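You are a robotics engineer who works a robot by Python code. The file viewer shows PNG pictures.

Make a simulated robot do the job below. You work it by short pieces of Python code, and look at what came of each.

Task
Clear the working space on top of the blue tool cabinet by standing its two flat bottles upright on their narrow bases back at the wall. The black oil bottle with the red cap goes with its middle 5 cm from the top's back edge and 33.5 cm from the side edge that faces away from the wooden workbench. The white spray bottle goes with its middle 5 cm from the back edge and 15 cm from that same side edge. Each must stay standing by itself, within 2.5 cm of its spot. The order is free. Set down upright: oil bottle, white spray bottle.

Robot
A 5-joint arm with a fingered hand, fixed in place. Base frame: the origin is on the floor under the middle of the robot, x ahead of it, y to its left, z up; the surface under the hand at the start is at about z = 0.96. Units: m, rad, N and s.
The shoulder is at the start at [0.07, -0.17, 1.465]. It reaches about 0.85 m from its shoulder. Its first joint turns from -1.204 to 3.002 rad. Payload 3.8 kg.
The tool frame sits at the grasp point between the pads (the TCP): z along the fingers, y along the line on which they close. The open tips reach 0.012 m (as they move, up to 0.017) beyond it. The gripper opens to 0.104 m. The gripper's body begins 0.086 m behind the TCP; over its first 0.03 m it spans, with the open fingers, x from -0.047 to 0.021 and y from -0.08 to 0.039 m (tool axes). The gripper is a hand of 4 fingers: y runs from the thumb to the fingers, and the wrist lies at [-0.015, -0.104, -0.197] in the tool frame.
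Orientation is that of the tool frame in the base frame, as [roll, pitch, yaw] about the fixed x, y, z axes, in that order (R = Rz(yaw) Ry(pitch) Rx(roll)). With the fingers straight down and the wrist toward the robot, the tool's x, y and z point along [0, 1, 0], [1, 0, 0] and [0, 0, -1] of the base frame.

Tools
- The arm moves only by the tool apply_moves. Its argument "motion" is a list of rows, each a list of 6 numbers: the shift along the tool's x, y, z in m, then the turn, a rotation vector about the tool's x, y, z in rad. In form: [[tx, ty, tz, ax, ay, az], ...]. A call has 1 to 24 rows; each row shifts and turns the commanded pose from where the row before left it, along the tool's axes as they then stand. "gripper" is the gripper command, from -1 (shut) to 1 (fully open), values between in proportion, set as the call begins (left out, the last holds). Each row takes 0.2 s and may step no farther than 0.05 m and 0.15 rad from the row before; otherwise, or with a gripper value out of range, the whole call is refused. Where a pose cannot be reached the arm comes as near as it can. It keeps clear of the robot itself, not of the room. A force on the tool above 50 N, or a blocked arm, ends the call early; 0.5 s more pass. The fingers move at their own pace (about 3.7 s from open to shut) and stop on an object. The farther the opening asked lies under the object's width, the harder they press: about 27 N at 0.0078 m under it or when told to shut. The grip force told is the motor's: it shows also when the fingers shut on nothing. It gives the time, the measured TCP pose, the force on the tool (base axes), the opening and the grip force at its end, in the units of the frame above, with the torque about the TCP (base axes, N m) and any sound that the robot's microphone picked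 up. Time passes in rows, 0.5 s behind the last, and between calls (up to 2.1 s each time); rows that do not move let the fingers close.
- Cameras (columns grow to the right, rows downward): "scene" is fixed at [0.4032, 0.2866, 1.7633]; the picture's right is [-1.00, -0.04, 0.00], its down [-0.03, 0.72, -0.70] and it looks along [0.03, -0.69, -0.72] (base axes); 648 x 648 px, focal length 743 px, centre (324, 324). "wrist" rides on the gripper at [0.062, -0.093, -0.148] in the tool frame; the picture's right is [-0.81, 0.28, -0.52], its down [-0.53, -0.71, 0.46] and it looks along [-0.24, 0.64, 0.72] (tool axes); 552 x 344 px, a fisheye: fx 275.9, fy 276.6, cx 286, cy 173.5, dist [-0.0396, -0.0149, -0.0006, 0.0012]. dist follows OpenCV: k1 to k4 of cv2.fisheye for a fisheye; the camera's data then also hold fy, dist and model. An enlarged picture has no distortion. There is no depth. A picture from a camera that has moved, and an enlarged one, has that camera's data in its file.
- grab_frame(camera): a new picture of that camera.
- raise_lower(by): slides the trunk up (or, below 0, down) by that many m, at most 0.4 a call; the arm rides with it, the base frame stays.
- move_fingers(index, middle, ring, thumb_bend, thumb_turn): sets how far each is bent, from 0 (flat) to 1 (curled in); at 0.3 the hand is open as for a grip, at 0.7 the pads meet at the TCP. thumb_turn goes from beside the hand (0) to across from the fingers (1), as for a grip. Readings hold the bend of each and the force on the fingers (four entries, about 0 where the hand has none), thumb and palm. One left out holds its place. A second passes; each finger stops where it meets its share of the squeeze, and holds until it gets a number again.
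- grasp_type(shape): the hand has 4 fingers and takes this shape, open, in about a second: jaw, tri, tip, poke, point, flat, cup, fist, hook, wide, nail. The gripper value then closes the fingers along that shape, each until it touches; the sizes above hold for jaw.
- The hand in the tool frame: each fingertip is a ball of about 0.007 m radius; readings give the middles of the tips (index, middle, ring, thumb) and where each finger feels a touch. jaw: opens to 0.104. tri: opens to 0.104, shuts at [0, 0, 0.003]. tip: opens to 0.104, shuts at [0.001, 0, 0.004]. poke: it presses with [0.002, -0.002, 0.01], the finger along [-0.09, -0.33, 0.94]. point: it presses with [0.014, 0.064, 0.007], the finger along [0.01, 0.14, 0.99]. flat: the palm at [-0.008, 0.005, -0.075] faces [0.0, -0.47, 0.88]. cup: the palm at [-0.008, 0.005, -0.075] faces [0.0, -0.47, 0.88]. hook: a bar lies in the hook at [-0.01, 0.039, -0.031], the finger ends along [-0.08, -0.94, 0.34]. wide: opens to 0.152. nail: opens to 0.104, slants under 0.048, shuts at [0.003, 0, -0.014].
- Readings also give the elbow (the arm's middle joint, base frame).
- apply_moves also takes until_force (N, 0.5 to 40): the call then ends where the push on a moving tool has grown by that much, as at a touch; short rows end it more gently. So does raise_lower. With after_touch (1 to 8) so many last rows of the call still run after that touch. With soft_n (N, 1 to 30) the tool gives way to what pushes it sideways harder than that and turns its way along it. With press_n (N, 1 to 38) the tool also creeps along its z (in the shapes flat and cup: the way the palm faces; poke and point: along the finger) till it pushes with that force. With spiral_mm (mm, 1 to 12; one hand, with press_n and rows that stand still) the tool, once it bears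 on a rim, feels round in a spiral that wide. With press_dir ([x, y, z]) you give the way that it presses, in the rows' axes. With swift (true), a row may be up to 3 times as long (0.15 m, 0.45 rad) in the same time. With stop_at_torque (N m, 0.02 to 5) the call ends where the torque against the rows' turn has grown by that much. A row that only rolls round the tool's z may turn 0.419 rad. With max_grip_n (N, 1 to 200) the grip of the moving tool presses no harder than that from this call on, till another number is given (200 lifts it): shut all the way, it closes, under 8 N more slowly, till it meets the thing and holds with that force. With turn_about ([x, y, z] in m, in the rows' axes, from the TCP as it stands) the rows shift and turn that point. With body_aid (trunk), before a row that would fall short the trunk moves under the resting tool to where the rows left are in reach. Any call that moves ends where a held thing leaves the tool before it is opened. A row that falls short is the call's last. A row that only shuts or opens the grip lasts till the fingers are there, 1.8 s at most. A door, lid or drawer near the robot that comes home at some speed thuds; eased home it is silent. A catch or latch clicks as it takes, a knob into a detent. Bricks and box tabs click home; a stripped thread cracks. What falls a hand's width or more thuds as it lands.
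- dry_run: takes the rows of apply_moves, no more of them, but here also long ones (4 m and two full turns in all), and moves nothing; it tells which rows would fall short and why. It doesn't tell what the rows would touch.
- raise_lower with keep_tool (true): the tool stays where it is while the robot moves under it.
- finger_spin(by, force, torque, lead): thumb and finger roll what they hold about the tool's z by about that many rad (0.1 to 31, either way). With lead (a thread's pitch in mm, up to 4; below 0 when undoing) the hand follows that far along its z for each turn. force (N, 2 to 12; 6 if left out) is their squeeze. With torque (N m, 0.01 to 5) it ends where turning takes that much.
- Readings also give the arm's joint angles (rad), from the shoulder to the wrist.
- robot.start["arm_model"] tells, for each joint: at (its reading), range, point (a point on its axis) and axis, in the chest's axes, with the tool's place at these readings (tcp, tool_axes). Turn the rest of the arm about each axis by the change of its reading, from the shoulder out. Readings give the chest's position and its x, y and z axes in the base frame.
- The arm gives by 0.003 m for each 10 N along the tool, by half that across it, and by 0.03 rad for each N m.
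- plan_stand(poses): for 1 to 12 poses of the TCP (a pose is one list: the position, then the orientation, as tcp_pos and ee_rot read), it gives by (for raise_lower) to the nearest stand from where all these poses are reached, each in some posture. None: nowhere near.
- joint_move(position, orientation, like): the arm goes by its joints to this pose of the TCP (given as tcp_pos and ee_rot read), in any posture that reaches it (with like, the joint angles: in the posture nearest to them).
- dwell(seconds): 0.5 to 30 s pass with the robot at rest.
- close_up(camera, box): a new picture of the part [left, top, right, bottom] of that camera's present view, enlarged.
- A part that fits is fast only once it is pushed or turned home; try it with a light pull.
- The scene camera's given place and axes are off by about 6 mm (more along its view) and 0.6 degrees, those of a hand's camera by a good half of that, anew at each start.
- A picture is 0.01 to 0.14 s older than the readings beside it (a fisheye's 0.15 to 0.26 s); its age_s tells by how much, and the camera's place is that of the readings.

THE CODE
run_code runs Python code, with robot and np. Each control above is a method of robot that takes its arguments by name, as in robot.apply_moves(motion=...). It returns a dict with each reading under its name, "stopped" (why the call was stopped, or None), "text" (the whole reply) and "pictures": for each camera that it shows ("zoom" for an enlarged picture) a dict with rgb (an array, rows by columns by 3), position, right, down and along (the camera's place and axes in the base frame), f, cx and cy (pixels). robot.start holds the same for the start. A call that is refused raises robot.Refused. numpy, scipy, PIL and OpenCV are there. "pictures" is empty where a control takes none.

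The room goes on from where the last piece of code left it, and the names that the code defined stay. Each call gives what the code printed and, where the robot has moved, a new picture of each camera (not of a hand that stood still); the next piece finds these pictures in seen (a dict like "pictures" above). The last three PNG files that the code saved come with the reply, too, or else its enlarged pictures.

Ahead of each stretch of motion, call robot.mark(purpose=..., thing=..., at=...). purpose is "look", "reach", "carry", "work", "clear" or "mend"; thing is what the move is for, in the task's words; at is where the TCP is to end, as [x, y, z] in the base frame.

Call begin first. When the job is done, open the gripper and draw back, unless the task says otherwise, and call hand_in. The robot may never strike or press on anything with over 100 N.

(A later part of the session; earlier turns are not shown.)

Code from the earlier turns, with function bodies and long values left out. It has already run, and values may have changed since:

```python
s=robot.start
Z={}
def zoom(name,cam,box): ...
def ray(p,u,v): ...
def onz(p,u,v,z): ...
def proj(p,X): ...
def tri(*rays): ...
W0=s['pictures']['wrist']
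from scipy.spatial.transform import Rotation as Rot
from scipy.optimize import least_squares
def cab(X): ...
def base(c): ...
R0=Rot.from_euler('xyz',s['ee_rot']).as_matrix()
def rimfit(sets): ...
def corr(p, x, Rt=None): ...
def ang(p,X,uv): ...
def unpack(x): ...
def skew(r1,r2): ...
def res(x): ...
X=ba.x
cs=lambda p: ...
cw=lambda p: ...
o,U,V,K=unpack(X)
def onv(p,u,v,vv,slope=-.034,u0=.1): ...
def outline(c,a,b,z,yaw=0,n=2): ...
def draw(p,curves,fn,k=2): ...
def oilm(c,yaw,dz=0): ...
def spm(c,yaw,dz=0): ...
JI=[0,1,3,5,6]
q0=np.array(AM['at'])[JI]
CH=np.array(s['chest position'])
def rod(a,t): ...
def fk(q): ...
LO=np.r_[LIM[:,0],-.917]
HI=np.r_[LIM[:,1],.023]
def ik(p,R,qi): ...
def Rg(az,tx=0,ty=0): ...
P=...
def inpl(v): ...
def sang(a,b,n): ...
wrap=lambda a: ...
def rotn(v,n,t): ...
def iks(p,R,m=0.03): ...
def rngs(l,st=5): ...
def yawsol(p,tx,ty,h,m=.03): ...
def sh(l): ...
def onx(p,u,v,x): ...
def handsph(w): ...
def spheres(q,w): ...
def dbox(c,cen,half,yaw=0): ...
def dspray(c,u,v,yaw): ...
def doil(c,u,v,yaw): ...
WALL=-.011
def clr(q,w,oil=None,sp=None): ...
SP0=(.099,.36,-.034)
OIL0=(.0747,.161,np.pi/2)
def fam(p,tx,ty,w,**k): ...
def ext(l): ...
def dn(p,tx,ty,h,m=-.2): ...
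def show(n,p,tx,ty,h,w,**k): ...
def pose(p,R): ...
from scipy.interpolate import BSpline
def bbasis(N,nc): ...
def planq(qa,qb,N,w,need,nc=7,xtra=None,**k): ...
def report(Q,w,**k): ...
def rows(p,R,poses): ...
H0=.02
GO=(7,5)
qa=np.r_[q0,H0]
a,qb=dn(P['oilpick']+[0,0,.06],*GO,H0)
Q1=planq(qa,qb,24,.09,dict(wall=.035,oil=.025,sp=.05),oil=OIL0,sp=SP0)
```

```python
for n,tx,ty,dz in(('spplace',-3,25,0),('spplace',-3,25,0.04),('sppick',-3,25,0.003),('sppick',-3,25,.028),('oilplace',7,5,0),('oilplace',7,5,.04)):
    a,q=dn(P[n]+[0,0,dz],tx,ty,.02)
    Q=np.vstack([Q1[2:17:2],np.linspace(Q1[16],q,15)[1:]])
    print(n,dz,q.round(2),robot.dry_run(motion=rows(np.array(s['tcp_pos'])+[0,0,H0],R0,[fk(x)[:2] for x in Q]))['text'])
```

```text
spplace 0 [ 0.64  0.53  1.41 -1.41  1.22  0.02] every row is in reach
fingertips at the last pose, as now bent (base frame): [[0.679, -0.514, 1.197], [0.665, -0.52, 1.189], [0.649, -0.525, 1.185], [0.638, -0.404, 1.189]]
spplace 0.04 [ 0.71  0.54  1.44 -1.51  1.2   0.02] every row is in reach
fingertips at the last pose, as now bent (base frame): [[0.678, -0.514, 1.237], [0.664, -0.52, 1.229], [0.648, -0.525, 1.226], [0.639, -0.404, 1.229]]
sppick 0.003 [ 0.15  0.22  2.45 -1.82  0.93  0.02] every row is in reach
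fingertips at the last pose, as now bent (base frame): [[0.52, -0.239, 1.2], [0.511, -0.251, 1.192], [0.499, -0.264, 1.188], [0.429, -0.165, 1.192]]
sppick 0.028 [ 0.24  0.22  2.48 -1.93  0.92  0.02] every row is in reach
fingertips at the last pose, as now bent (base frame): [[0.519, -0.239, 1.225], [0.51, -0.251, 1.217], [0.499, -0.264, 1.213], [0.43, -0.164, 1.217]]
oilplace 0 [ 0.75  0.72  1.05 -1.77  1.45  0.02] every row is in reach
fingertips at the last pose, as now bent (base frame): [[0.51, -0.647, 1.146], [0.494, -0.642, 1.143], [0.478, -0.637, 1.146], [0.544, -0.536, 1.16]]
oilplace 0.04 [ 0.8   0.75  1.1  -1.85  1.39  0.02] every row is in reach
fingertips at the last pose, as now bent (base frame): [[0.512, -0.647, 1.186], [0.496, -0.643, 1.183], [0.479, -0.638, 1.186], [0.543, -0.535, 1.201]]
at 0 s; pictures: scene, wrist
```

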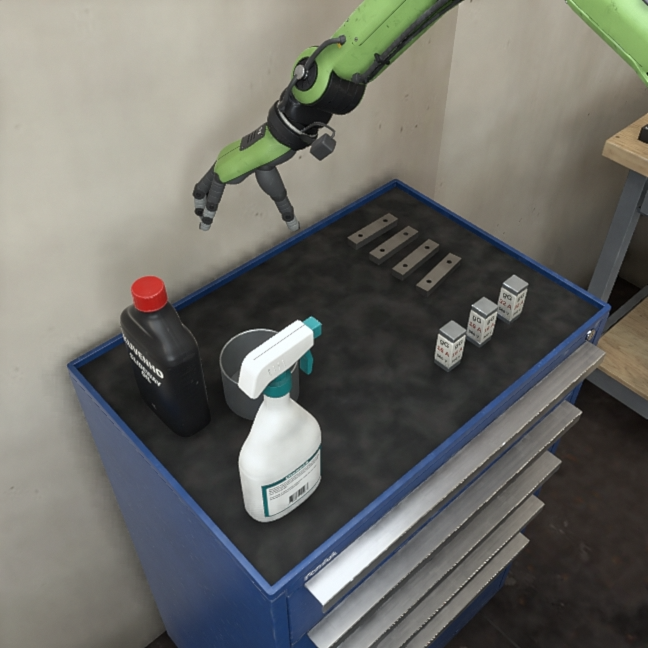

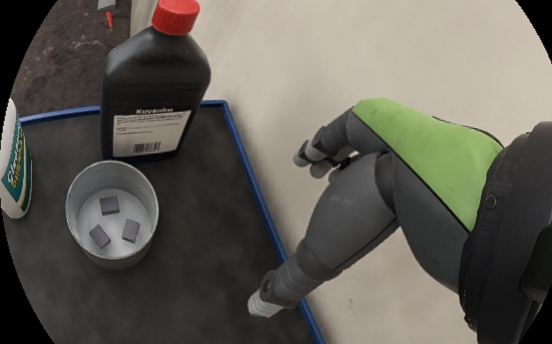

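```python
last=s
def cur():return np.array(last['tcp_pos']),Rot.from_euler('xyz',last['ee_rot']).as_matrix()
def curq():return np.r_[np.array(last['joint angles'])[JI],last['chest position'][2]-CH[2]]
def gv(w):return 2*w/.104-1
def go(poses,**k):
    global last
    last=robot.apply_moves(motion=rows(*cur(),poses),**k);print(last['text'])
    p,R=cur();print('cab',cab(p),'err',p-poses[-1][0],Rot.from_matrix(R@poses[-1][1].T).as_rotvec());return last
robot.mark(purpose='reach',thing='black oil bottle',at=list(map(float,P['oilpick'])))
last=robot.grasp_type(shape='tri');print(last['text'])
last=robot.raise_lower(by=H0);print(last['text'])
poses=[fk(q)[:2] for q in Q1[1:]]
t=robot.dry_run(motion=rows(*cur(),poses))['text'];print(t)
if 'every row is in reach' in t:go(poses,gripper=gv(.064))
```

```text
time: 0.9
tcp_pos: [0.5335, -0.4915, 1.1538]
ee_rot: [3.141, -0.001, 1.571]
wrist_force: [-0.4, -0.3, -0.1]
moment: [0.0, -0.01, 0.02]
gripper_width: 0.1022
gripper_force: 0.0
shape: tri
bend: [0.31, 0.3, 0.92, 0.3, 0.97]
finger forces: [0.1, 0.0, 0.1, 0.1, 0.0, 0.0]
fingertips: [[0.0077, 0.0588, 0.0034], [-0.0097, 0.0587, 0.004], [-0.0255, -0.0073, -0.0492], [0.0, -0.058, 0.0017]]
joint angles: [-0.925, 2.145, 0.0, 1.456, 0.0, 0.115, 2.145]
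elbow: [0.2342, -0.4545, 1.5514]
trunk travel left (down, up): [-0.917, 0.023]
chest position: [0.0005, -0.0004, 1.4641]
chest axes: [[1.0, 0.0, 0.0], [0.0, 1.0, 0.0003], [0.0, -0.0003, 1.0]]
time: 1.9
tcp_pos: [0.5342, -0.4911, 1.1724]
ee_rot: [3.141, -0.002, 1.571]
wrist_force: [0.5, -0.5, 0.4]
moment: [0.0, -0.01, -0.04]
gripper_width: 0.1022
gripper_force: 0.0
shape: tri
bend: [0.31, 0.3, 0.95, 0.3, 0.97]
finger forces: [0.1, 0.1, 0.1, 0.1, 0.0, 0.0]
fingertips: [[0.0077, 0.0588, 0.0034], [-0.0097, 0.0587, 0.004], [-0.0253, -0.0071, -0.0546], [-0.0005, -0.0597, 0.0025]]
joint angles: [-0.923, 2.143, 0.0, 1.456, 0.0, 0.115, 2.143]
elbow: [0.2351, -0.4533, 1.5716]
trunk travel left (down, up): [-0.937, 0.003]
chest position: [0.0006, -0.0002, 1.4831]
chest axes: [[1.0, 0.0, -0.0001], [0.0, 1.0, 0.0005], [0.0001, -0.0005, 1.0]]
every row is in reach
fingertips at the last pose, as now bent (base frame): [[0.676, -0.364, 1.227], [0.664, -0.376, 1.225], [0.608, -0.349, 1.29], [0.587, -0.287, 1.242]]
time: 7.1
tcp_pos: [0.6303, -0.3289, 1.239]
ee_rot: [-3.019, -0.086, 0.775]
wrist_force: [-0.3, 0.2, -1.0]
moment: [0.02, 0.0, 0.02]
gripper_width: 0.0636
gripper_force: 0.1
shape: tri
bend: [0.45, 0.46, 0.95, 0.46, 0.99]
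finger forces: [0.0, 0.1, 0.0, 0.0, 0.0, 0.1]
fingertips: [[0.0084, 0.0386, 0.0035], [-0.0089, 0.0396, 0.0038], [-0.0253, -0.0071, -0.0546], [0.0003, -0.0391, 0.0038]]
joint angles: [0.787, 0.33, 0.0, 1.501, 0.0, -1.833, 0.639]
elbow: [0.3193, -0.2792, 1.2758]
joints allow a turn about the tool's z of: [0.0, 0.0]
trunk travel left (down, up): [-0.937, 0.003]
chest position: [-0.0002, 0.0003, 1.4849]
chest axes: [[1.0, 0.0, -0.0003], [0.0, 1.0, 0.0], [0.0003, 0.0, 1.0]]
cab [0.0746 0.16   1.239 ] err [ 0.0008 -0.0007  0.003 ] [-0.0003  0.0004 -0.0009]
at 7 s; pictures: scene, wrist
```

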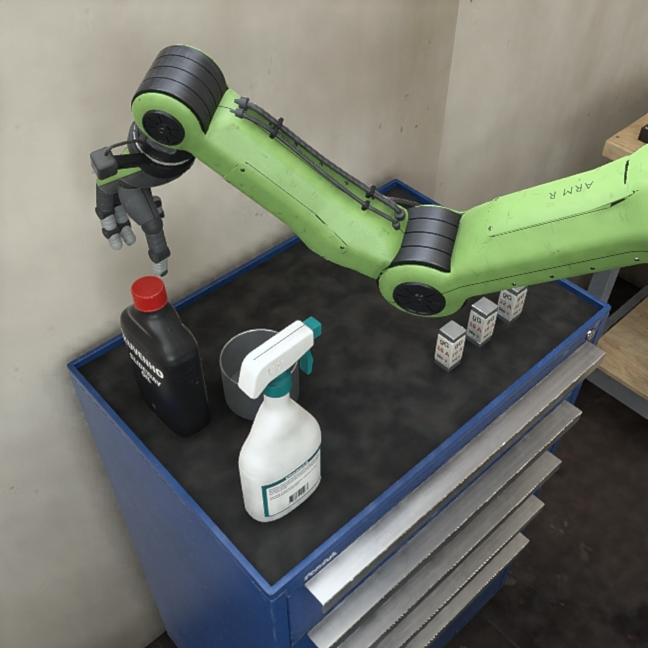

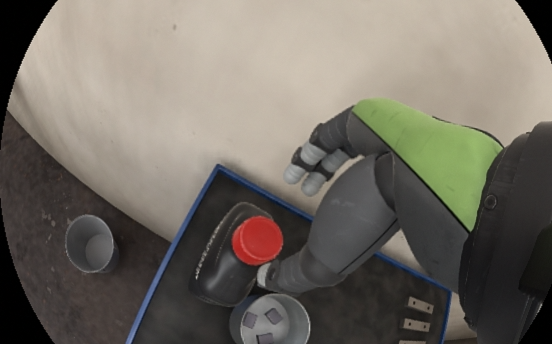

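```python
def tipsnow():
    p,R=cur();return p+np.array(last['fingertips'])@R.T
def ball(p,c,r=.007):
    d=c-p['position'];d/=np.linalg.norm(d);a=np.cross(d,[0,0,1.]);a/=np.linalg.norm(a);b=np.cross(d,a);t=np.linspace(0,2*np.pi,40)[:,None]
    return c+r*(np.cos(t)*a+np.sin(t)*b)
rim=np.array([K[k] for k in('FL','BL','BR','FR','FL')]);rim=np.vstack([np.linspace(a,b,30) for a,b in zip(rim[:2],rim[1:3])])
p=cw(zoom('w1','wrist',[180,150,340,310]));draw(p,oilm((.0747,.161),np.pi/2)[2:3]+[rim]+[ball(p,t) for t in tipsnow()[[0,1,3]]],'a.png')
p=cs(zoom('s1','scene',[80,200,200,320]));draw(p,oilm((.0747,.161),np.pi/2)[2:3]+[ball(p,t) for t in tipsnow()[[0,1,3]]],'b.png')
tips1=tipsnow();W1=seen['wrist']
print('wall',[cab(onz(cw(W1),u,v,0)) for u,v in[(50,160),(110,213),(165,243)]])
print(fk(curq())[0]-cur()[0])
```

```text
w1 (552, 552, 3) {'position': array([ 0.6128, -0.2433,  1.3986]), 'right': array([-0.3719, -0.8337,  0.4082]), 'down': array([-0.8909,  0.1969, -0.4094]), 'along': array([ 0.2609, -0.5159, -0.816 ]), 'f': 817.9, 'cx': 371.9, 'cy': 73.8, 'age_s': 0.194}
s1 (648, 648, 3) {'position': array([0.4032, 0.2866, 1.7633]), 'right': array([-0.9991, -0.0419,  0.    ]), 'down': array([-0.0301,  0.7183, -0.6951]), 'along': array([ 0.0292, -0.6945, -0.7189]), 'f': 4014.1, 'cx': 1317.6, 'cy': 669.6, 'age_s': 0.096}
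wall [array([-0.965,  0.021,  0.   ]), array([-0.4334,  0.0421,  0.    ]), array([-0.0996,  0.0172,  0.    ])]
[-0.0009 -0.0009 -0.0002]
at 7 s; pictures: a.png, b.png
```

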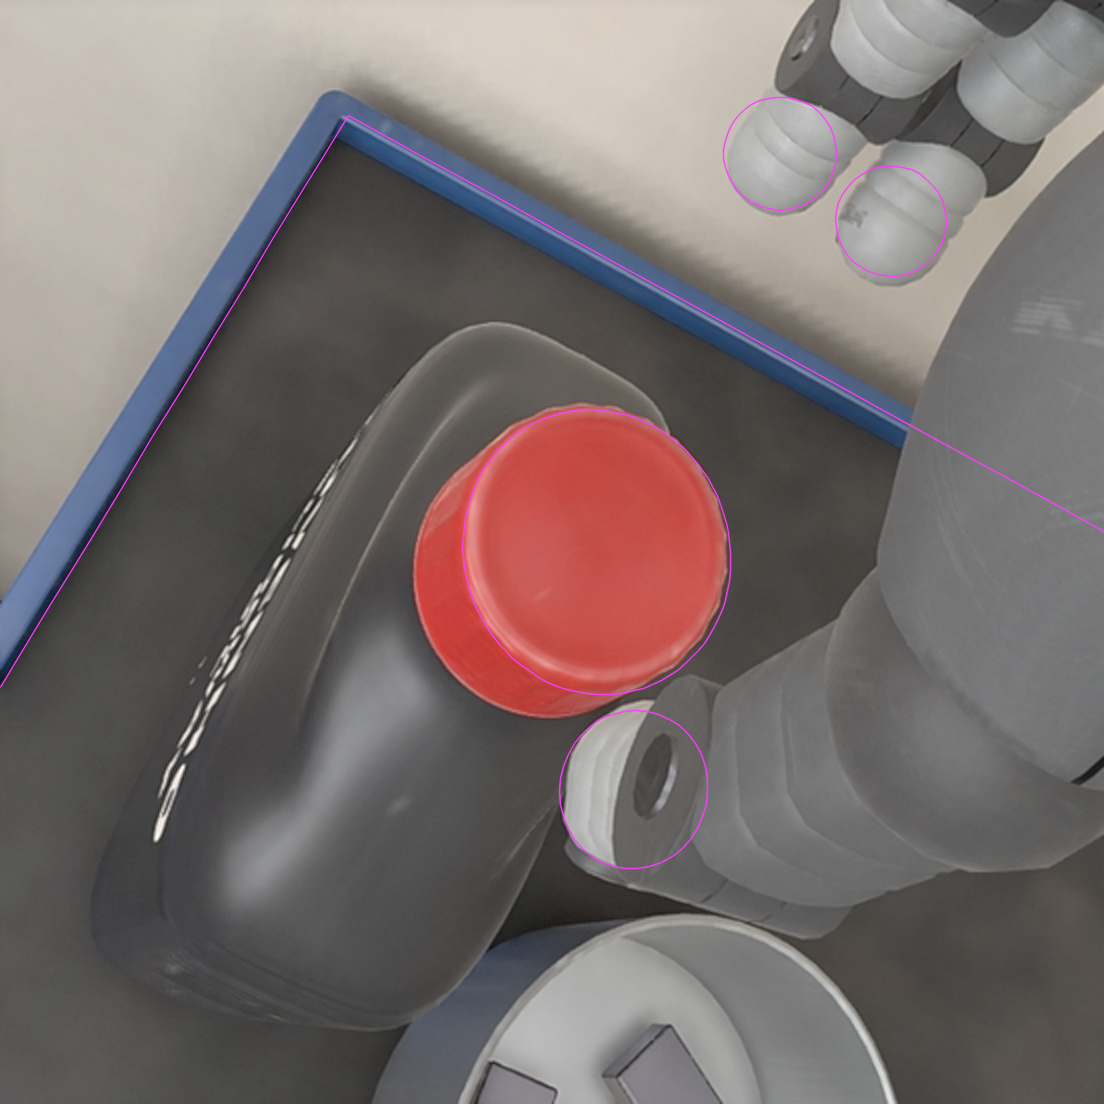

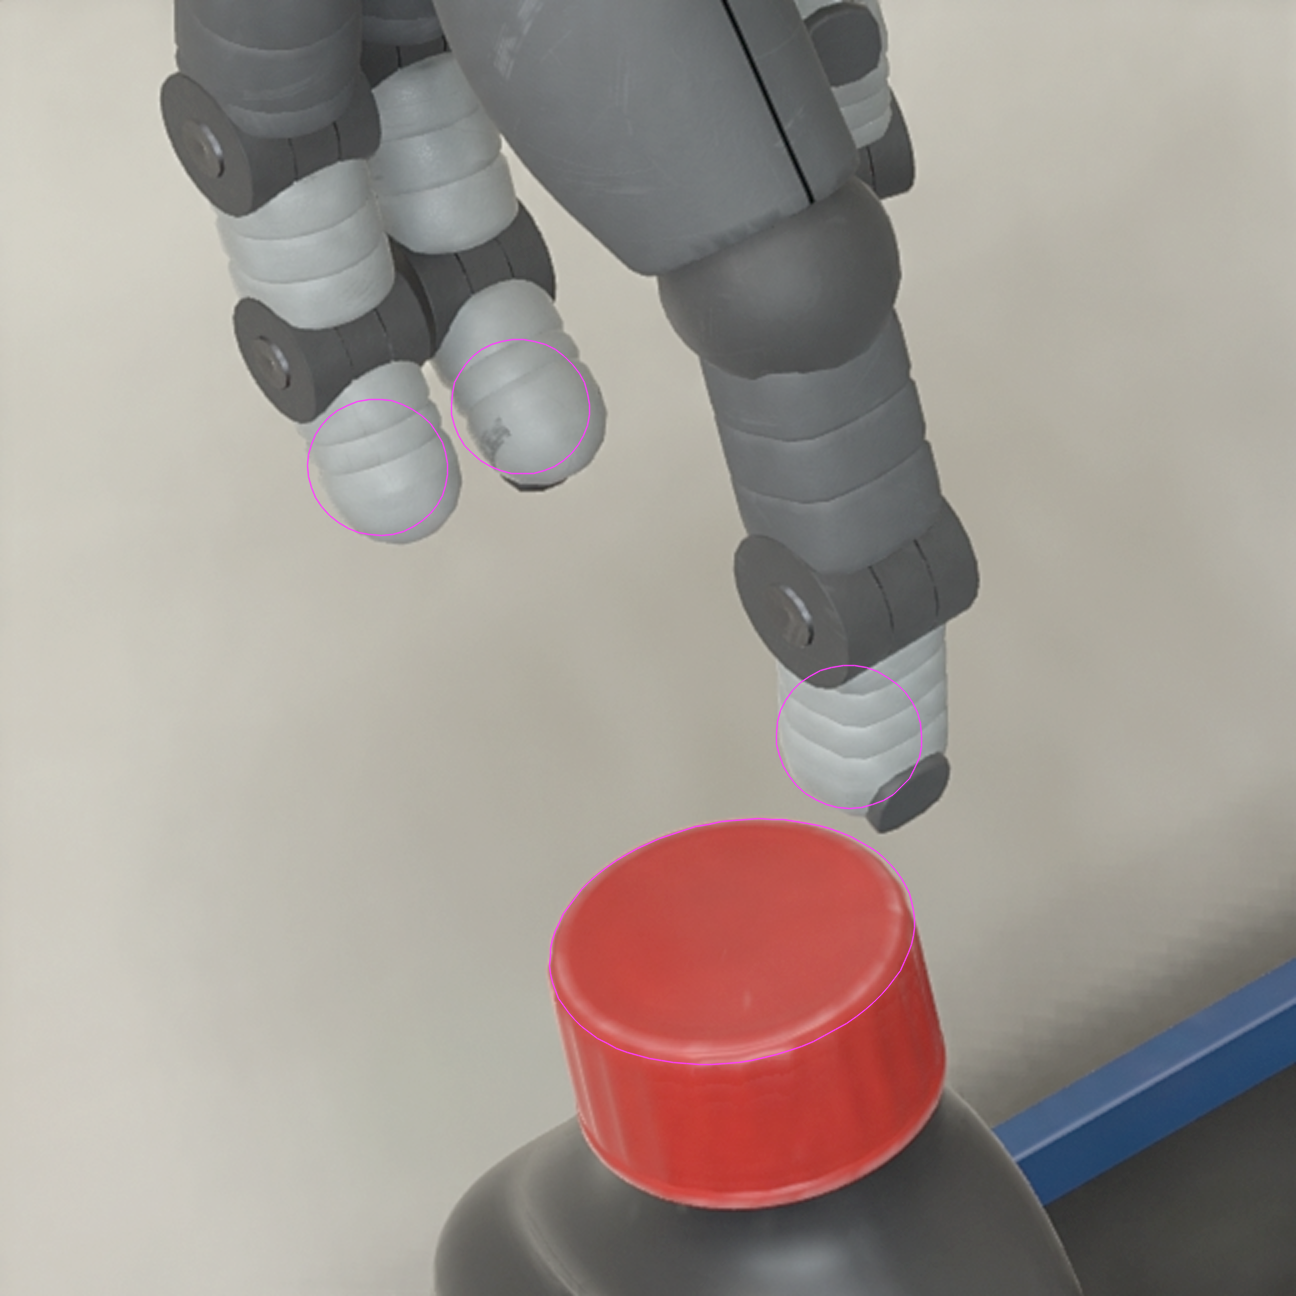

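```python
pw=cw(zoom('wall1','wrist',[60,130,220,290]))
draw(pw,[base([[u,v,0] for u in np.linspace(-1,0,20)]) for v in(-.011,.03)],'wall.png')
capc=base([.0742,.1605,1.1755])
def upose(c,G,h=None,off=(0,0,.004)):
    h=H0 if h is None else h
    p=np.array(c)
    for _ in range(3):
        a,q=dn(p,*G,h);R=Rg(a,*G);p=c-R@np.array(off)
    return p,R
poses=[upose(capc+[0,0,dz],GO) for dz in(.045,.028,.013,.004,0)]
go(poses)
if last['stopped'] is None and np.linalg.norm(cur()[0]-poses[-1][0])<.003:
    last=robot.apply_moves(motion=[[0]*6]*2,gripper=-1);print(last['text']);print(cab(tipsnow()))
    p=cs(zoom('s2','scene',[90,220,210,340]));draw(p,oilm((.0747,.161),np.pi/2)[2:3],'b.png')
```

```text
wall1 (552, 552, 3) {'position': array([ 0.6128, -0.2433,  1.3986]), 'right': array([-0.3719, -0.8337,  0.4082]), 'down': array([-0.8909,  0.1969, -0.4094]), 'along': array([ 0.2609, -0.5159, -0.816 ]), 'f': 525.6, 'cx': 681.1, 'cy': 159.0, 'age_s': 0.194}
time: 8.5
tcp_pos: [0.6295, -0.3299, 1.1753]
ee_rot: [-3.021, -0.086, 0.776]
wrist_force: [-0.5, 0.0, 0.0]
moment: [-0.02, 0.01, -0.02]
gripper_width: 0.0636
gripper_force: 0.0
shape: tri
bend: [0.45, 0.46, 0.95, 0.46, 0.99]
finger forces: [0.1, 0.1, 0.0, 0.0, 0.0, 0.1]
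fingertips: [[0.0084, 0.0386, 0.0035], [-0.0089, 0.0396, 0.0038], [-0.0253, -0.0071, -0.0546], [0.0003, -0.0391, 0.0038]]
joint angles: [0.682, 0.318, 0.0, 1.452, 0.0, -1.684, 0.672]
elbow: [0.2974, -0.2784, 1.2553]
joints allow a turn about the tool's z of: [0.0, 0.0]
trunk travel left (down, up): [-0.937, 0.003]
chest position: [-0.0005, 0.0001, 1.4849]
chest axes: [[1.0, 0.0, -0.0001], [0.0, 1.0, 0.0002], [0.0001, -0.0002, 1.0]]
cab [0.0758 0.1599 1.1753] err [-0.0008 -0.001  -0.0042] [-0.0019 -0.001  -0.0013]
at 9 s; pictures: scene, wrist, wall.png
```

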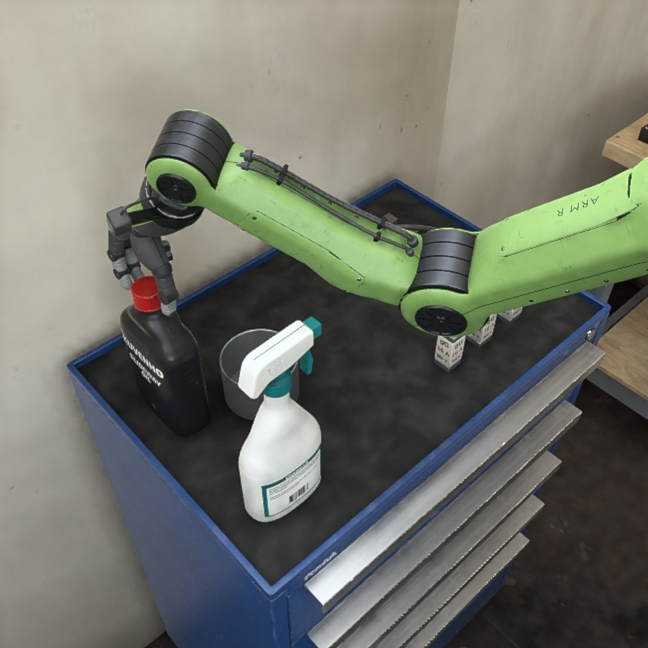

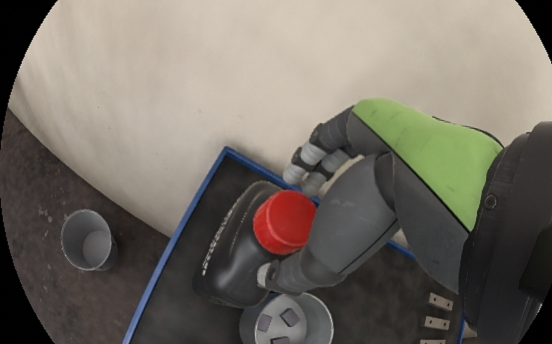

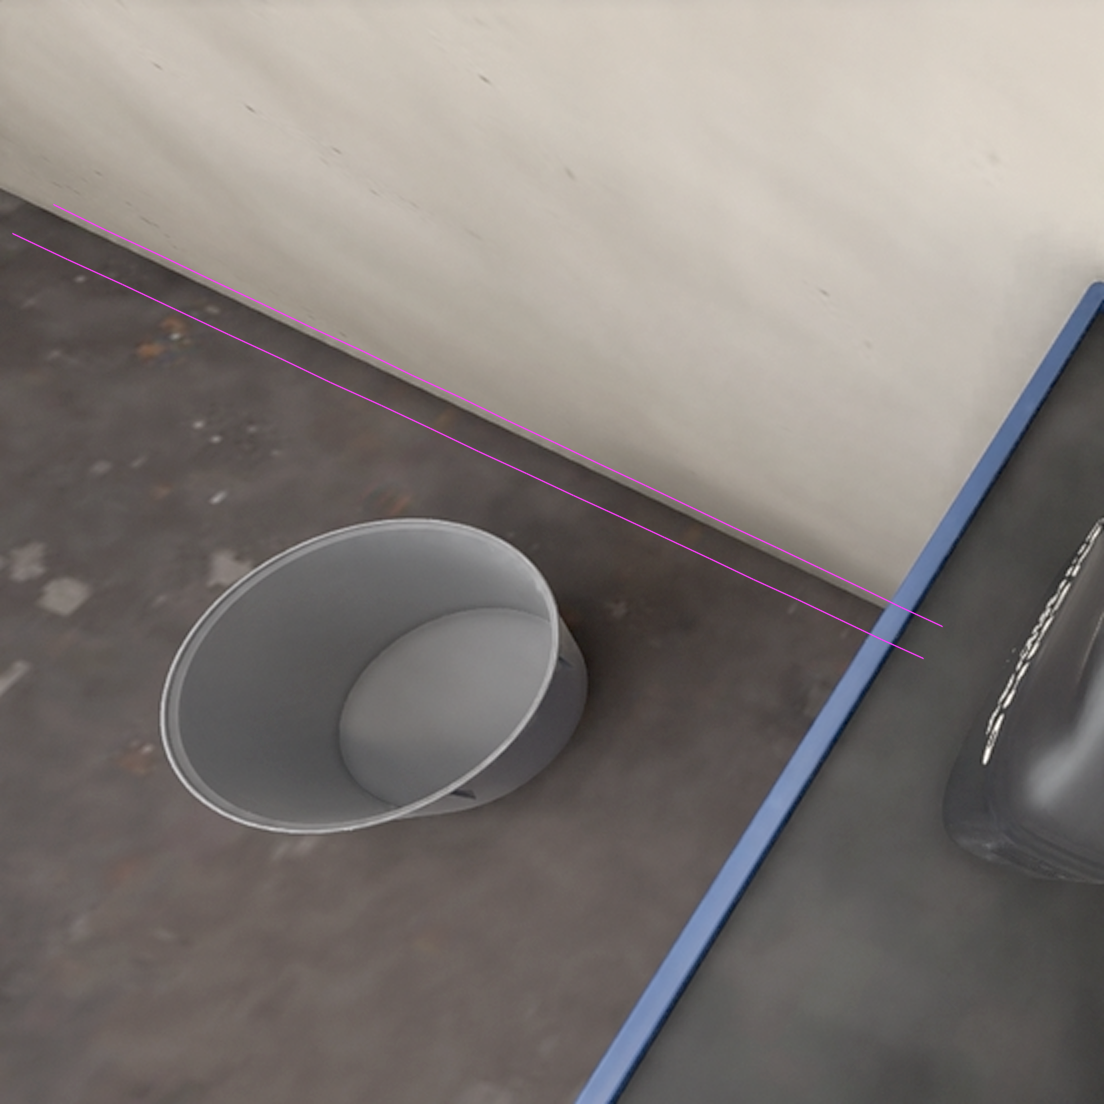

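```python
WALL=-.005
r=robot.grab_frame(camera='wrist');print(r['text'],r.keys());print(r['pictures']['wrist']['position'],last['pictures']['wrist']['position'])
p=cs(zoom('s2','scene',[90,220,210,340]));draw(p,oilm((.0747,.161),np.pi/2)[2:3]+[ball(p,t) for t in tipsnow()[[0,1,3]]],'b.png')
print(cab(tipsnow()))
```

```text
taken dict_keys(['stopped', 'text', 'taken', 'pictures'])
Traceback (most recent call last):
  File "code19", line 3, in <module>
    r=robot.grab_frame(camera='wrist');print(r['text'],r.keys());print(r['pictures']['wrist']['position'],last['pictures']['wrist']['position'])
                                                                                                          ~~~~~~~~~~~~~~~~^^^^^^^^^
KeyError: 'wrist'
at 9 s; pictures: none, as the robot has not moved
```

```python
def camt(w,p,R):return R.T@(w['position']-p)
print(camt(r['pictures']['wrist'],*cur()),camt(W0,np.array(s['tcp_pos']),R0))
CT=camt(W0,np.array(s['tcp_pos']),R0);CR=R0.T@np.stack([W0['right'],W0['down'],W0['along']],1)
def posefromcam(w):
    R=Rot.from_matrix(np.stack([w['right'],w['down'],w['along']],1)@CR.T).as_matrix();return w['position']-R@CT,R
print(posefromcam(W1)[0],posefromcam(r['pictures']['wrist'])[0])
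p=cs(zoom('s2','scene',[90,220,210,340]));draw(p,oilm((.0747,.161),np.pi/2)[2:3]+[ball(p,t) for t in tipsnow()[[0,1,3]]],'b.png')
print(cab(tipsnow()))
```

```text
[ 0.063  -0.0918 -0.1473] [ 0.0617 -0.0913 -0.1452]
[ 0.6298 -0.3289  1.2386] [ 0.6307 -0.3286  1.1775]
s2 (648, 648, 3) {'position': array([0.4032, 0.2866, 1.7633]), 'right': array([-0.9991, -0.0419,  0.    ]), 'down': array([-0.0301,  0.7183, -0.6951]), 'along': array([ 0.0292, -0.6945, -0.7189]), 'f': 4014.1, 'cx': 1263.6, 'cy': 561.6, 'age_s': 0.074}
[[0.0671 0.1219 1.1679]
 [0.0843 0.1211 1.166 ]
 [0.1058 0.1606 1.228 ]
 [0.0753 0.1992 1.1763]]
at 9 s; pictures: b.png
```

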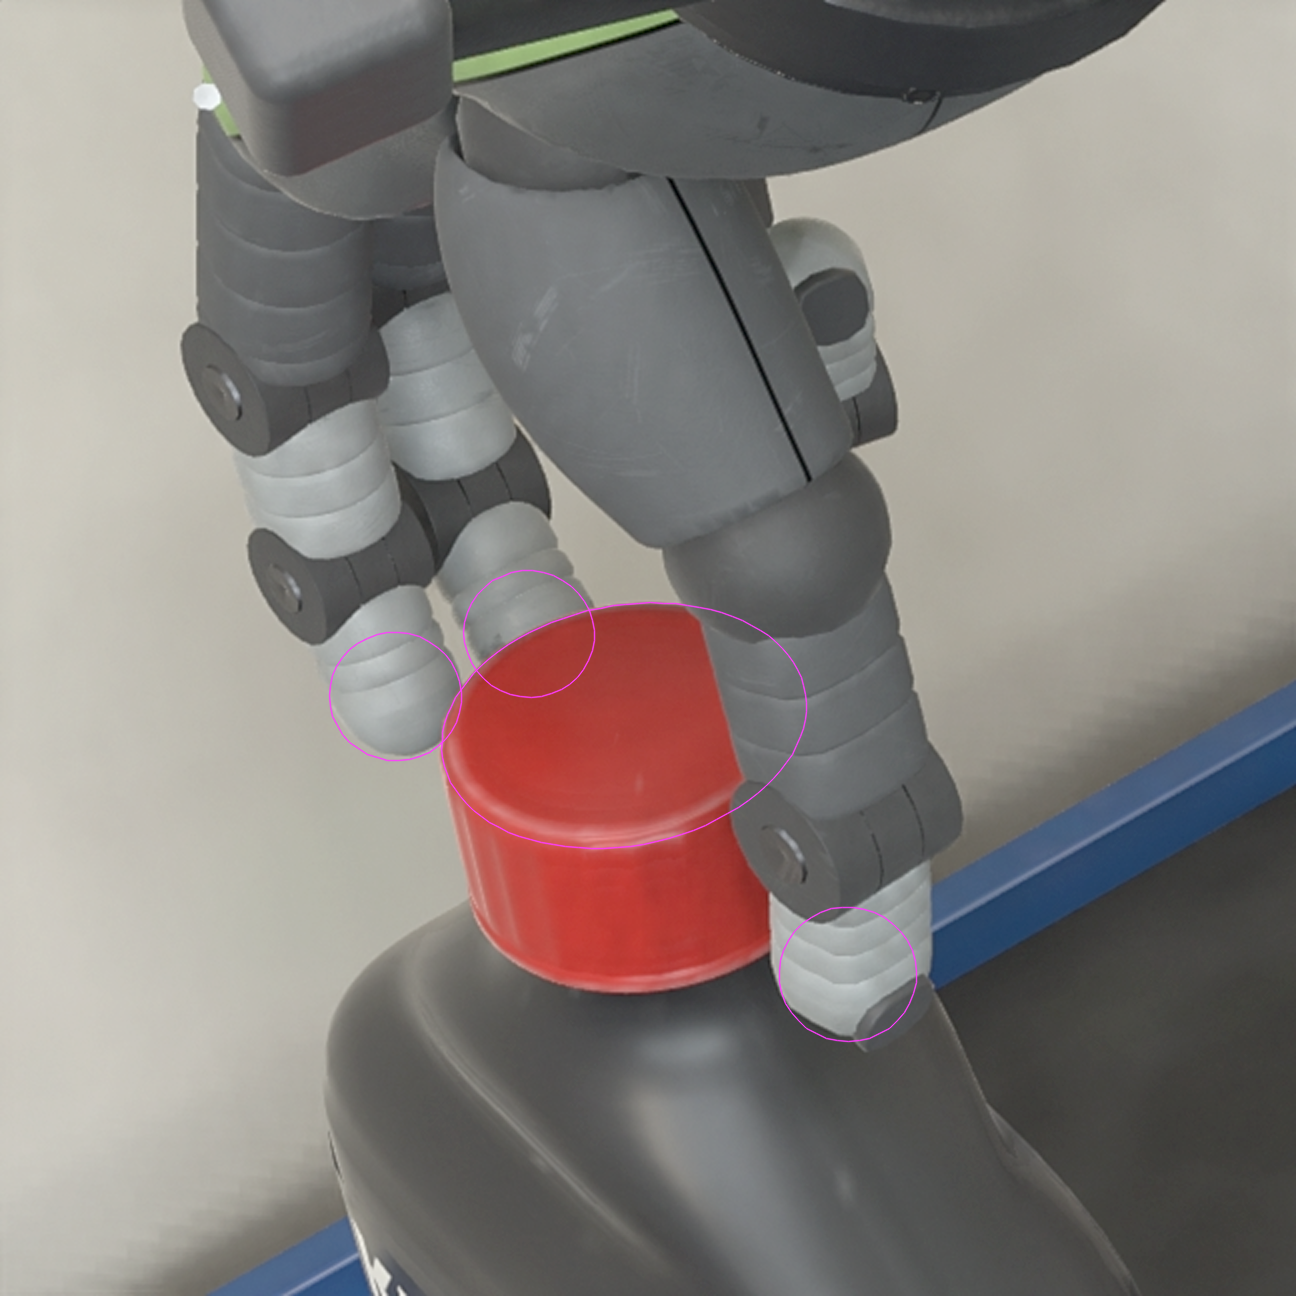

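```python
def settled():return posefromcam(robot.grab_frame(camera='wrist')['pictures']['wrist'])
CMD=settled();print(CMD)
last=robot.apply_moves(motion=[[0]*6],gripper=-1);print(last['text']);print(cab(tipsnow()))
```

```text
(array([ 0.6307, -0.3286,  1.1775]), array([[ 0.7091,  0.7048, -0.0216],
       [ 0.6995, -0.6993,  0.1471],
       [ 0.0885, -0.1194, -0.9889]]))
time: 11.3
tcp_pos: [0.629, -0.3302, 1.1756]
ee_rot: [-3.023, -0.088, 0.778]
wrist_force: [0.5, -0.5, 1.2]
mean force: [-0.22, -0.18, -0.12]
moment: [-0.02, -0.02, 0.05]
gripper_width: 0.0285
gripper_force: 18.5
shape: tri
bend: [0.58, 0.6, 1.0, 0.56, 1.0]
finger forces: [10.1, 7.0, 0.0, 0.0, 17.7, 0.0]
fingertips: [[0.0089, 0.0216, 0.0043], [-0.0101, 0.021, 0.003], [-0.0251, -0.005, -0.0649], [-0.0003, -0.0251, 0.0022]]
touch: [[0.0077, 0.0181, 0.0038], [-0.0076, 0.0173, 0.0044], -, [0.0008, -0.0204, 0.002]]
joint angles: [0.681, 0.319, 0.0, 1.457, 0.0, -1.686, 0.672]
elbow: [0.2962, -0.2801, 1.2519]
joints allow a turn about the tool's z of: [0.0, 0.0]
trunk travel left (down, up): [-0.937, 0.003]
chest position: [-0.0005, -0.0001, 1.4849]
chest axes: [[1.0, 0.0, -0.0001], [0.0, 1.0, 0.0003], [0.0001, -0.0003, 1.0]]
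[[0.0671 0.139  1.1696]
 [0.0861 0.1396 1.1693]
 [0.1071 0.1575 1.2382]
 [0.0766 0.1852 1.1764]]
at 11 s; pictures: scene, wrist
```

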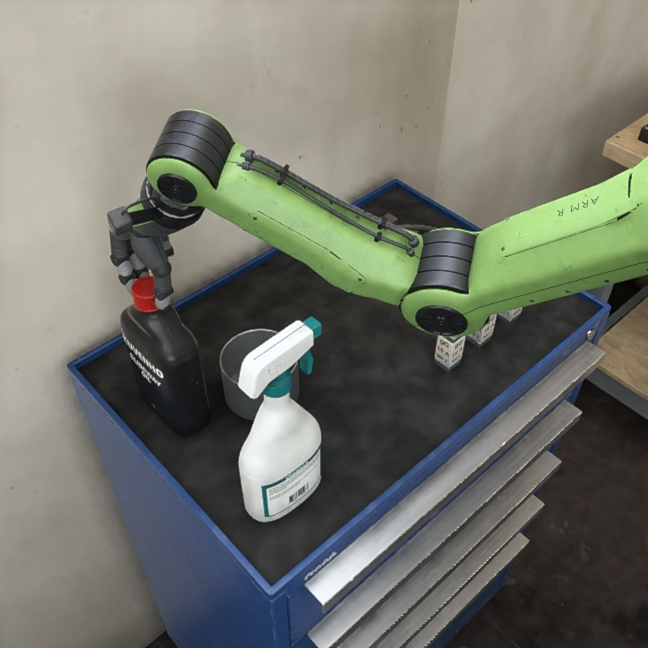

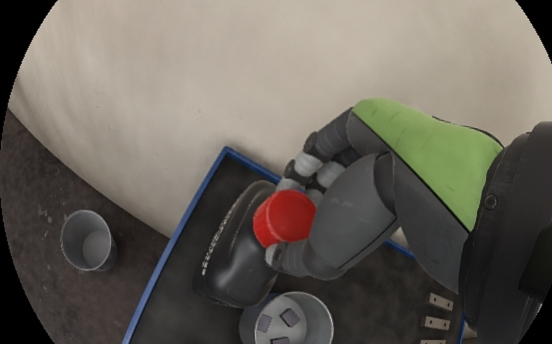

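```python
print(settled()[0])
p=cs(zoom('s3','scene',[80,265,260,445]));draw(p,oilm((.0747,.161),np.pi/2),'a.png')
from scipy.interpolate import CubicSpline,PchipInterpolator
def azof(R):return np.degrees(np.arctan2(R[1,1],R[0,1]))
def spline(pts,N,ease=True):
    pts=np.array(pts,float);d=np.r_[0,np.cumsum(np.linalg.norm(np.diff(pts,axis=0),axis=1))];f=PchipInterpolator(d,pts)
    t=np.linspace(0,1,N+1)[1:]
    if ease:t=.4*t+.6*(3*t**2-2*t**3)
    return f(t*d[-1])
CUP=cab(X[18:21]);print('cup',CUP)
az0=azof(cur()[1]);zc=1.1735
pts=spline([(.075,.160,zc+.03),(.115,.115,zc+.04),(.19,.084,zc+.04),(.28,.068,zc+.04),(.335,.058,zc+.022)],16)
for c in pts:
    p,R=upose(base(c),GO);q=dn(p,*GO,H0)[1];yaw=np.pi/2-np.radians(azof(R)-az0);ol=cab(outline(c,.058,.028,1.,yaw,5))
    print(c.round(3),round(azof(R),1),q.round(2),'cup',round(np.linalg.norm(ol[:,:2]-CUP[:2],axis=1).min()-.053,3),'vmin',ol[:,1].min().round(3),{a:round(float(b),3) for a,b in clr(q,.035,sp=SP0).items()})
```

```text
[ 0.6297 -0.3298  1.1776]
s3 (648, 648, 3) {'position': array([0.4032, 0.2866, 1.7633]), 'right': array([-0.9991, -0.0419,  0.    ]), 'down': array([-0.0301,  0.7183, -0.6951]), 'along': array([ 0.0292, -0.6945, -0.7189]), 'f': 2676.1, 'cx': 878.4, 'cy': 212.4, 'age_s': 0.062}
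cup [0.1801 0.2169 1.031 ]
[0.08  0.152 1.206] -46.8 [ 0.75  0.34  1.45 -1.76  0.67  0.02] cup 0.025 vmin 0.094 {'wall': 0.095, 'top': 0.159, 'sp': 0.051}
[0.088 0.141 1.209] -48.9 [ 0.77  0.36  1.42 -1.75  0.69  0.02] cup 0.022 vmin 0.083 {'wall': 0.085, 'top': 0.162, 'sp': 0.057}
[0.098 0.129 1.212] -51.5 [ 0.78  0.38  1.39 -1.75  0.72  0.02] cup 0.019 vmin 0.07 {'wall': 0.074, 'top': 0.165, 'sp': 0.063}
[0.112 0.117 1.213] -54.6 [ 0.8   0.41  1.36 -1.74  0.75  0.02] cup 0.017 vmin 0.058 {'wall': 0.064, 'top': 0.167, 'sp': 0.071}
[0.128 0.107 1.214] -58.4 [ 0.8   0.44  1.34 -1.74  0.8   0.02] cup 0.015 vmin 0.048 {'wall': 0.054, 'top': 0.167, 'sp': 0.08}
[0.148 0.098 1.214] -63.0 [ 0.8   0.47  1.32 -1.75  0.85  0.02] cup 0.014 vmin 0.038 {'wall': 0.045, 'top': 0.167, 'sp': 0.09}
[0.171 0.089 1.214] -68.3 [ 0.79  0.51  1.31 -1.76  0.92  0.02] cup 0.017 vmin 0.03 {'wall': 0.038, 'top': 0.167, 'sp': 0.101}
[0.194 0.083 1.214] -73.8 [ 0.78  0.55  1.3  -1.78  0.99  0.02] cup 0.023 vmin 0.025 {'wall': 0.033, 'top': 0.167, 'sp': 0.112}
[0.217 0.078 1.214] -79.7 [ 0.77  0.58  1.29 -1.81  1.07  0.02] cup 0.031 vmin 0.021 {'wall': 0.03, 'top': 0.167, 'sp': 0.124}
[0.24  0.074 1.214] -85.8 [ 0.77  0.62  1.28 -1.83  1.14  0.02] cup 0.042 vmin 0.019 {'wall': 0.028, 'top': 0.167, 'sp': 0.135}
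[0.262 0.071 1.214] -91.8 [ 0.76  0.65  1.26 -1.85  1.22  0.02] cup 0.055 vmin 0.018 {'wall': 0.028, 'top': 0.167, 'sp': 0.146}
[0.282 0.068 1.213] -97.2 [ 0.76  0.68  1.24 -1.87  1.28  0.02] cup 0.068 vmin 0.017 {'wall': 0.027, 'top': 0.167, 'sp': 0.156}
[0.3   0.064 1.21 ] -102.1 [ 0.76  0.7   1.21 -1.88  1.35  0.02] cup 0.081 vmin 0.017 {'wall': 0.027, 'top': 0.164, 'sp': 0.164}
[0.315 0.062 1.205] -106.4 [ 0.76  0.72  1.17 -1.88  1.4   0.02] cup 0.093 vmin 0.016 {'wall': 0.027, 'top': 0.158, 'sp': 0.17}
[0.326 0.06  1.2  ] -109.8 [ 0.76  0.73  1.14 -1.87  1.44  0.02] cup 0.103 vmin 0.016 {'wall': 0.027, 'top': 0.153, 'sp': 0.174}
[0.335 0.058 1.196] -112.1 [ 0.76  0.74  1.11 -1.87  1.47  0.02] cup 0.11 vmin 0.016 {'wall': 0.022, 'top': 0.149, 'sp': 0.177}
at 11 s; pictures: a.png
```

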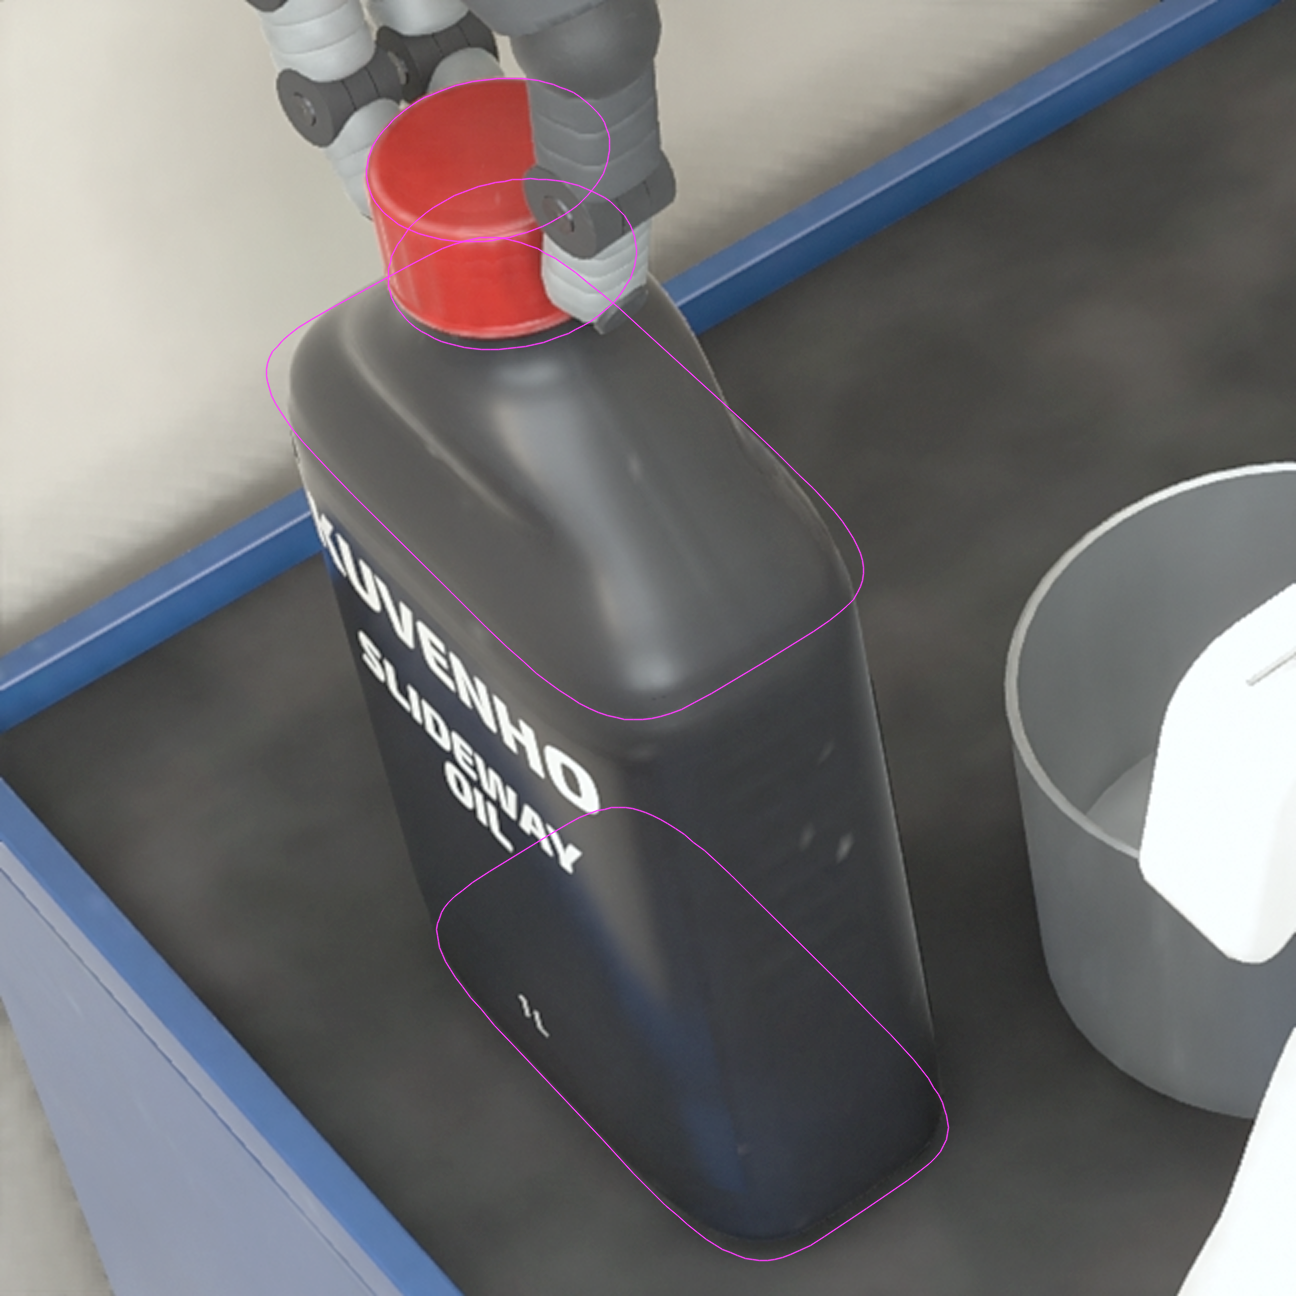

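```python
CMD=(np.array([.6300,-.3293,1.1772]),cur()[1])
def go(poses,**k):
    global last,CMD
    last=robot.apply_moves(motion=rows(*CMD,poses),**k);print(last['text'])
    p,R=cur();print('cab',cab(p),'err',p-poses[-1][0],Rot.from_matrix(R@poses[-1][1].T).as_rotvec())
    CMD=poses[-1] if last['stopped'] is None else (p,R)
    return last
robot.mark(purpose='carry',thing='black oil bottle',at=list(map(float,base([.335,.055,1.177]))))
go([upose(base([.075,.160-dv,zc+dz]),GO) for dz,dv in((.003,0),(.009,0),(.017,.001),(.025,.003),(.032,.006))])
```

```text
time: 13.4
tcp_pos: [0.6334, -0.3341, 1.2088]
ee_rot: [-3.019, -0.083, 0.771]
wrist_force: [0.2, -0.3, -9.1]
moment: [-0.08, -0.02, 0.02]
gripper_width: 0.0264
gripper_force: 26.8
shape: tri
bend: [0.58, 0.6, 1.0, 0.57, 1.0]
finger forces: [13.4, 12.9, 0.1, 0.0, 23.9, 0.1]
fingertips: [[0.0089, 0.0216, 0.0043], [-0.0087, 0.0208, 0.0037], [-0.0244, -0.0043, -0.0647], [0.0, -0.0236, 0.0032]]
touch: [[0.0076, 0.0176, 0.0057], [-0.006, 0.018, 0.0044], -, [0.0007, -0.0204, 0.0038]]
joint angles: [0.75, 0.328, 0.0, 1.461, 0.0, -1.761, 0.654]
elbow: [0.3128, -0.2814, 1.2688]
joints allow a turn about the tool's z of: [0.0, 0.0]
trunk travel left (down, up): [-0.937, 0.003]
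chest position: [0.0018, -0.0011, 1.4855]
chest axes: [[1.0, 0.0, -0.0013], [0.0, 1.0, 0.0008], [0.0013, -0.0008, 1.0]]
cab [0.076  0.1542 1.2088] err [-0.0009 -0.     -0.0007] [-0.0025  0.0026  0.0054]
at 13 s; pictures: scene, wrist
```

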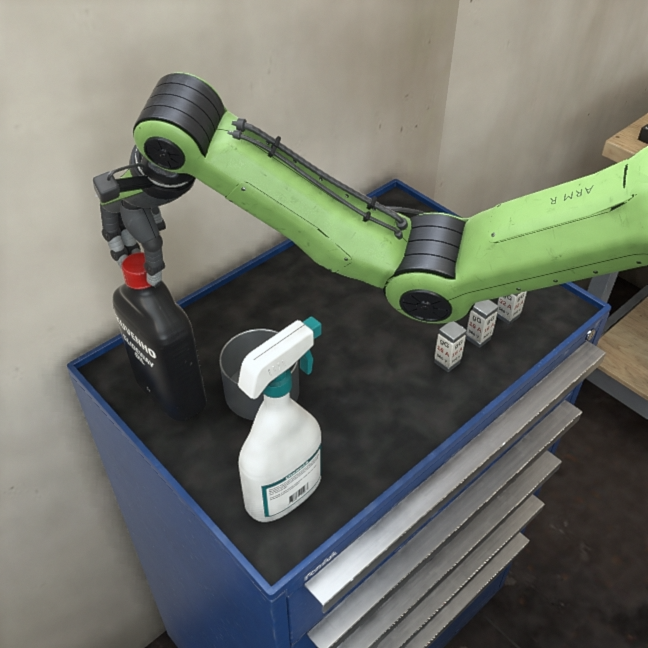

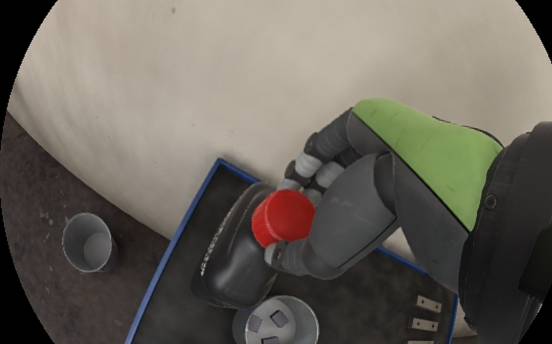

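```python
p=cs(zoom('s4','scene',[70,245,250,425]));draw(p,oilm((.0755,.1545),np.pi/2,.032),'a.png')
p=cw(zoom('w4','wrist',[175,170,335,330]));draw(p,oilm((.0755,.1545),np.pi/2,.032),'b.png')
```

```text
s4 (648, 648, 3) {'position': array([0.4032, 0.2866, 1.7633]), 'right': array([-0.9991, -0.0419,  0.    ]), 'down': array([-0.0301,  0.7183, -0.6951]), 'along': array([ 0.0292, -0.6945, -0.7189]), 'f': 2676.1, 'cx': 914.4, 'cy': 284.4, 'age_s': 0.046}
w4 (552, 552, 3) {'position': array([ 0.6174, -0.2476,  1.3696]), 'right': array([-0.3751, -0.832 ,  0.4087]), 'down': array([-0.8907,  0.2013, -0.4076]), 'along': array([ 0.2569, -0.5169, -0.8166]), 'f': 770.9, 'cx': 389.0, 'cy': 10.3, 'age_s': 0.177}
at 14 s; pictures: a.png, b.png
```

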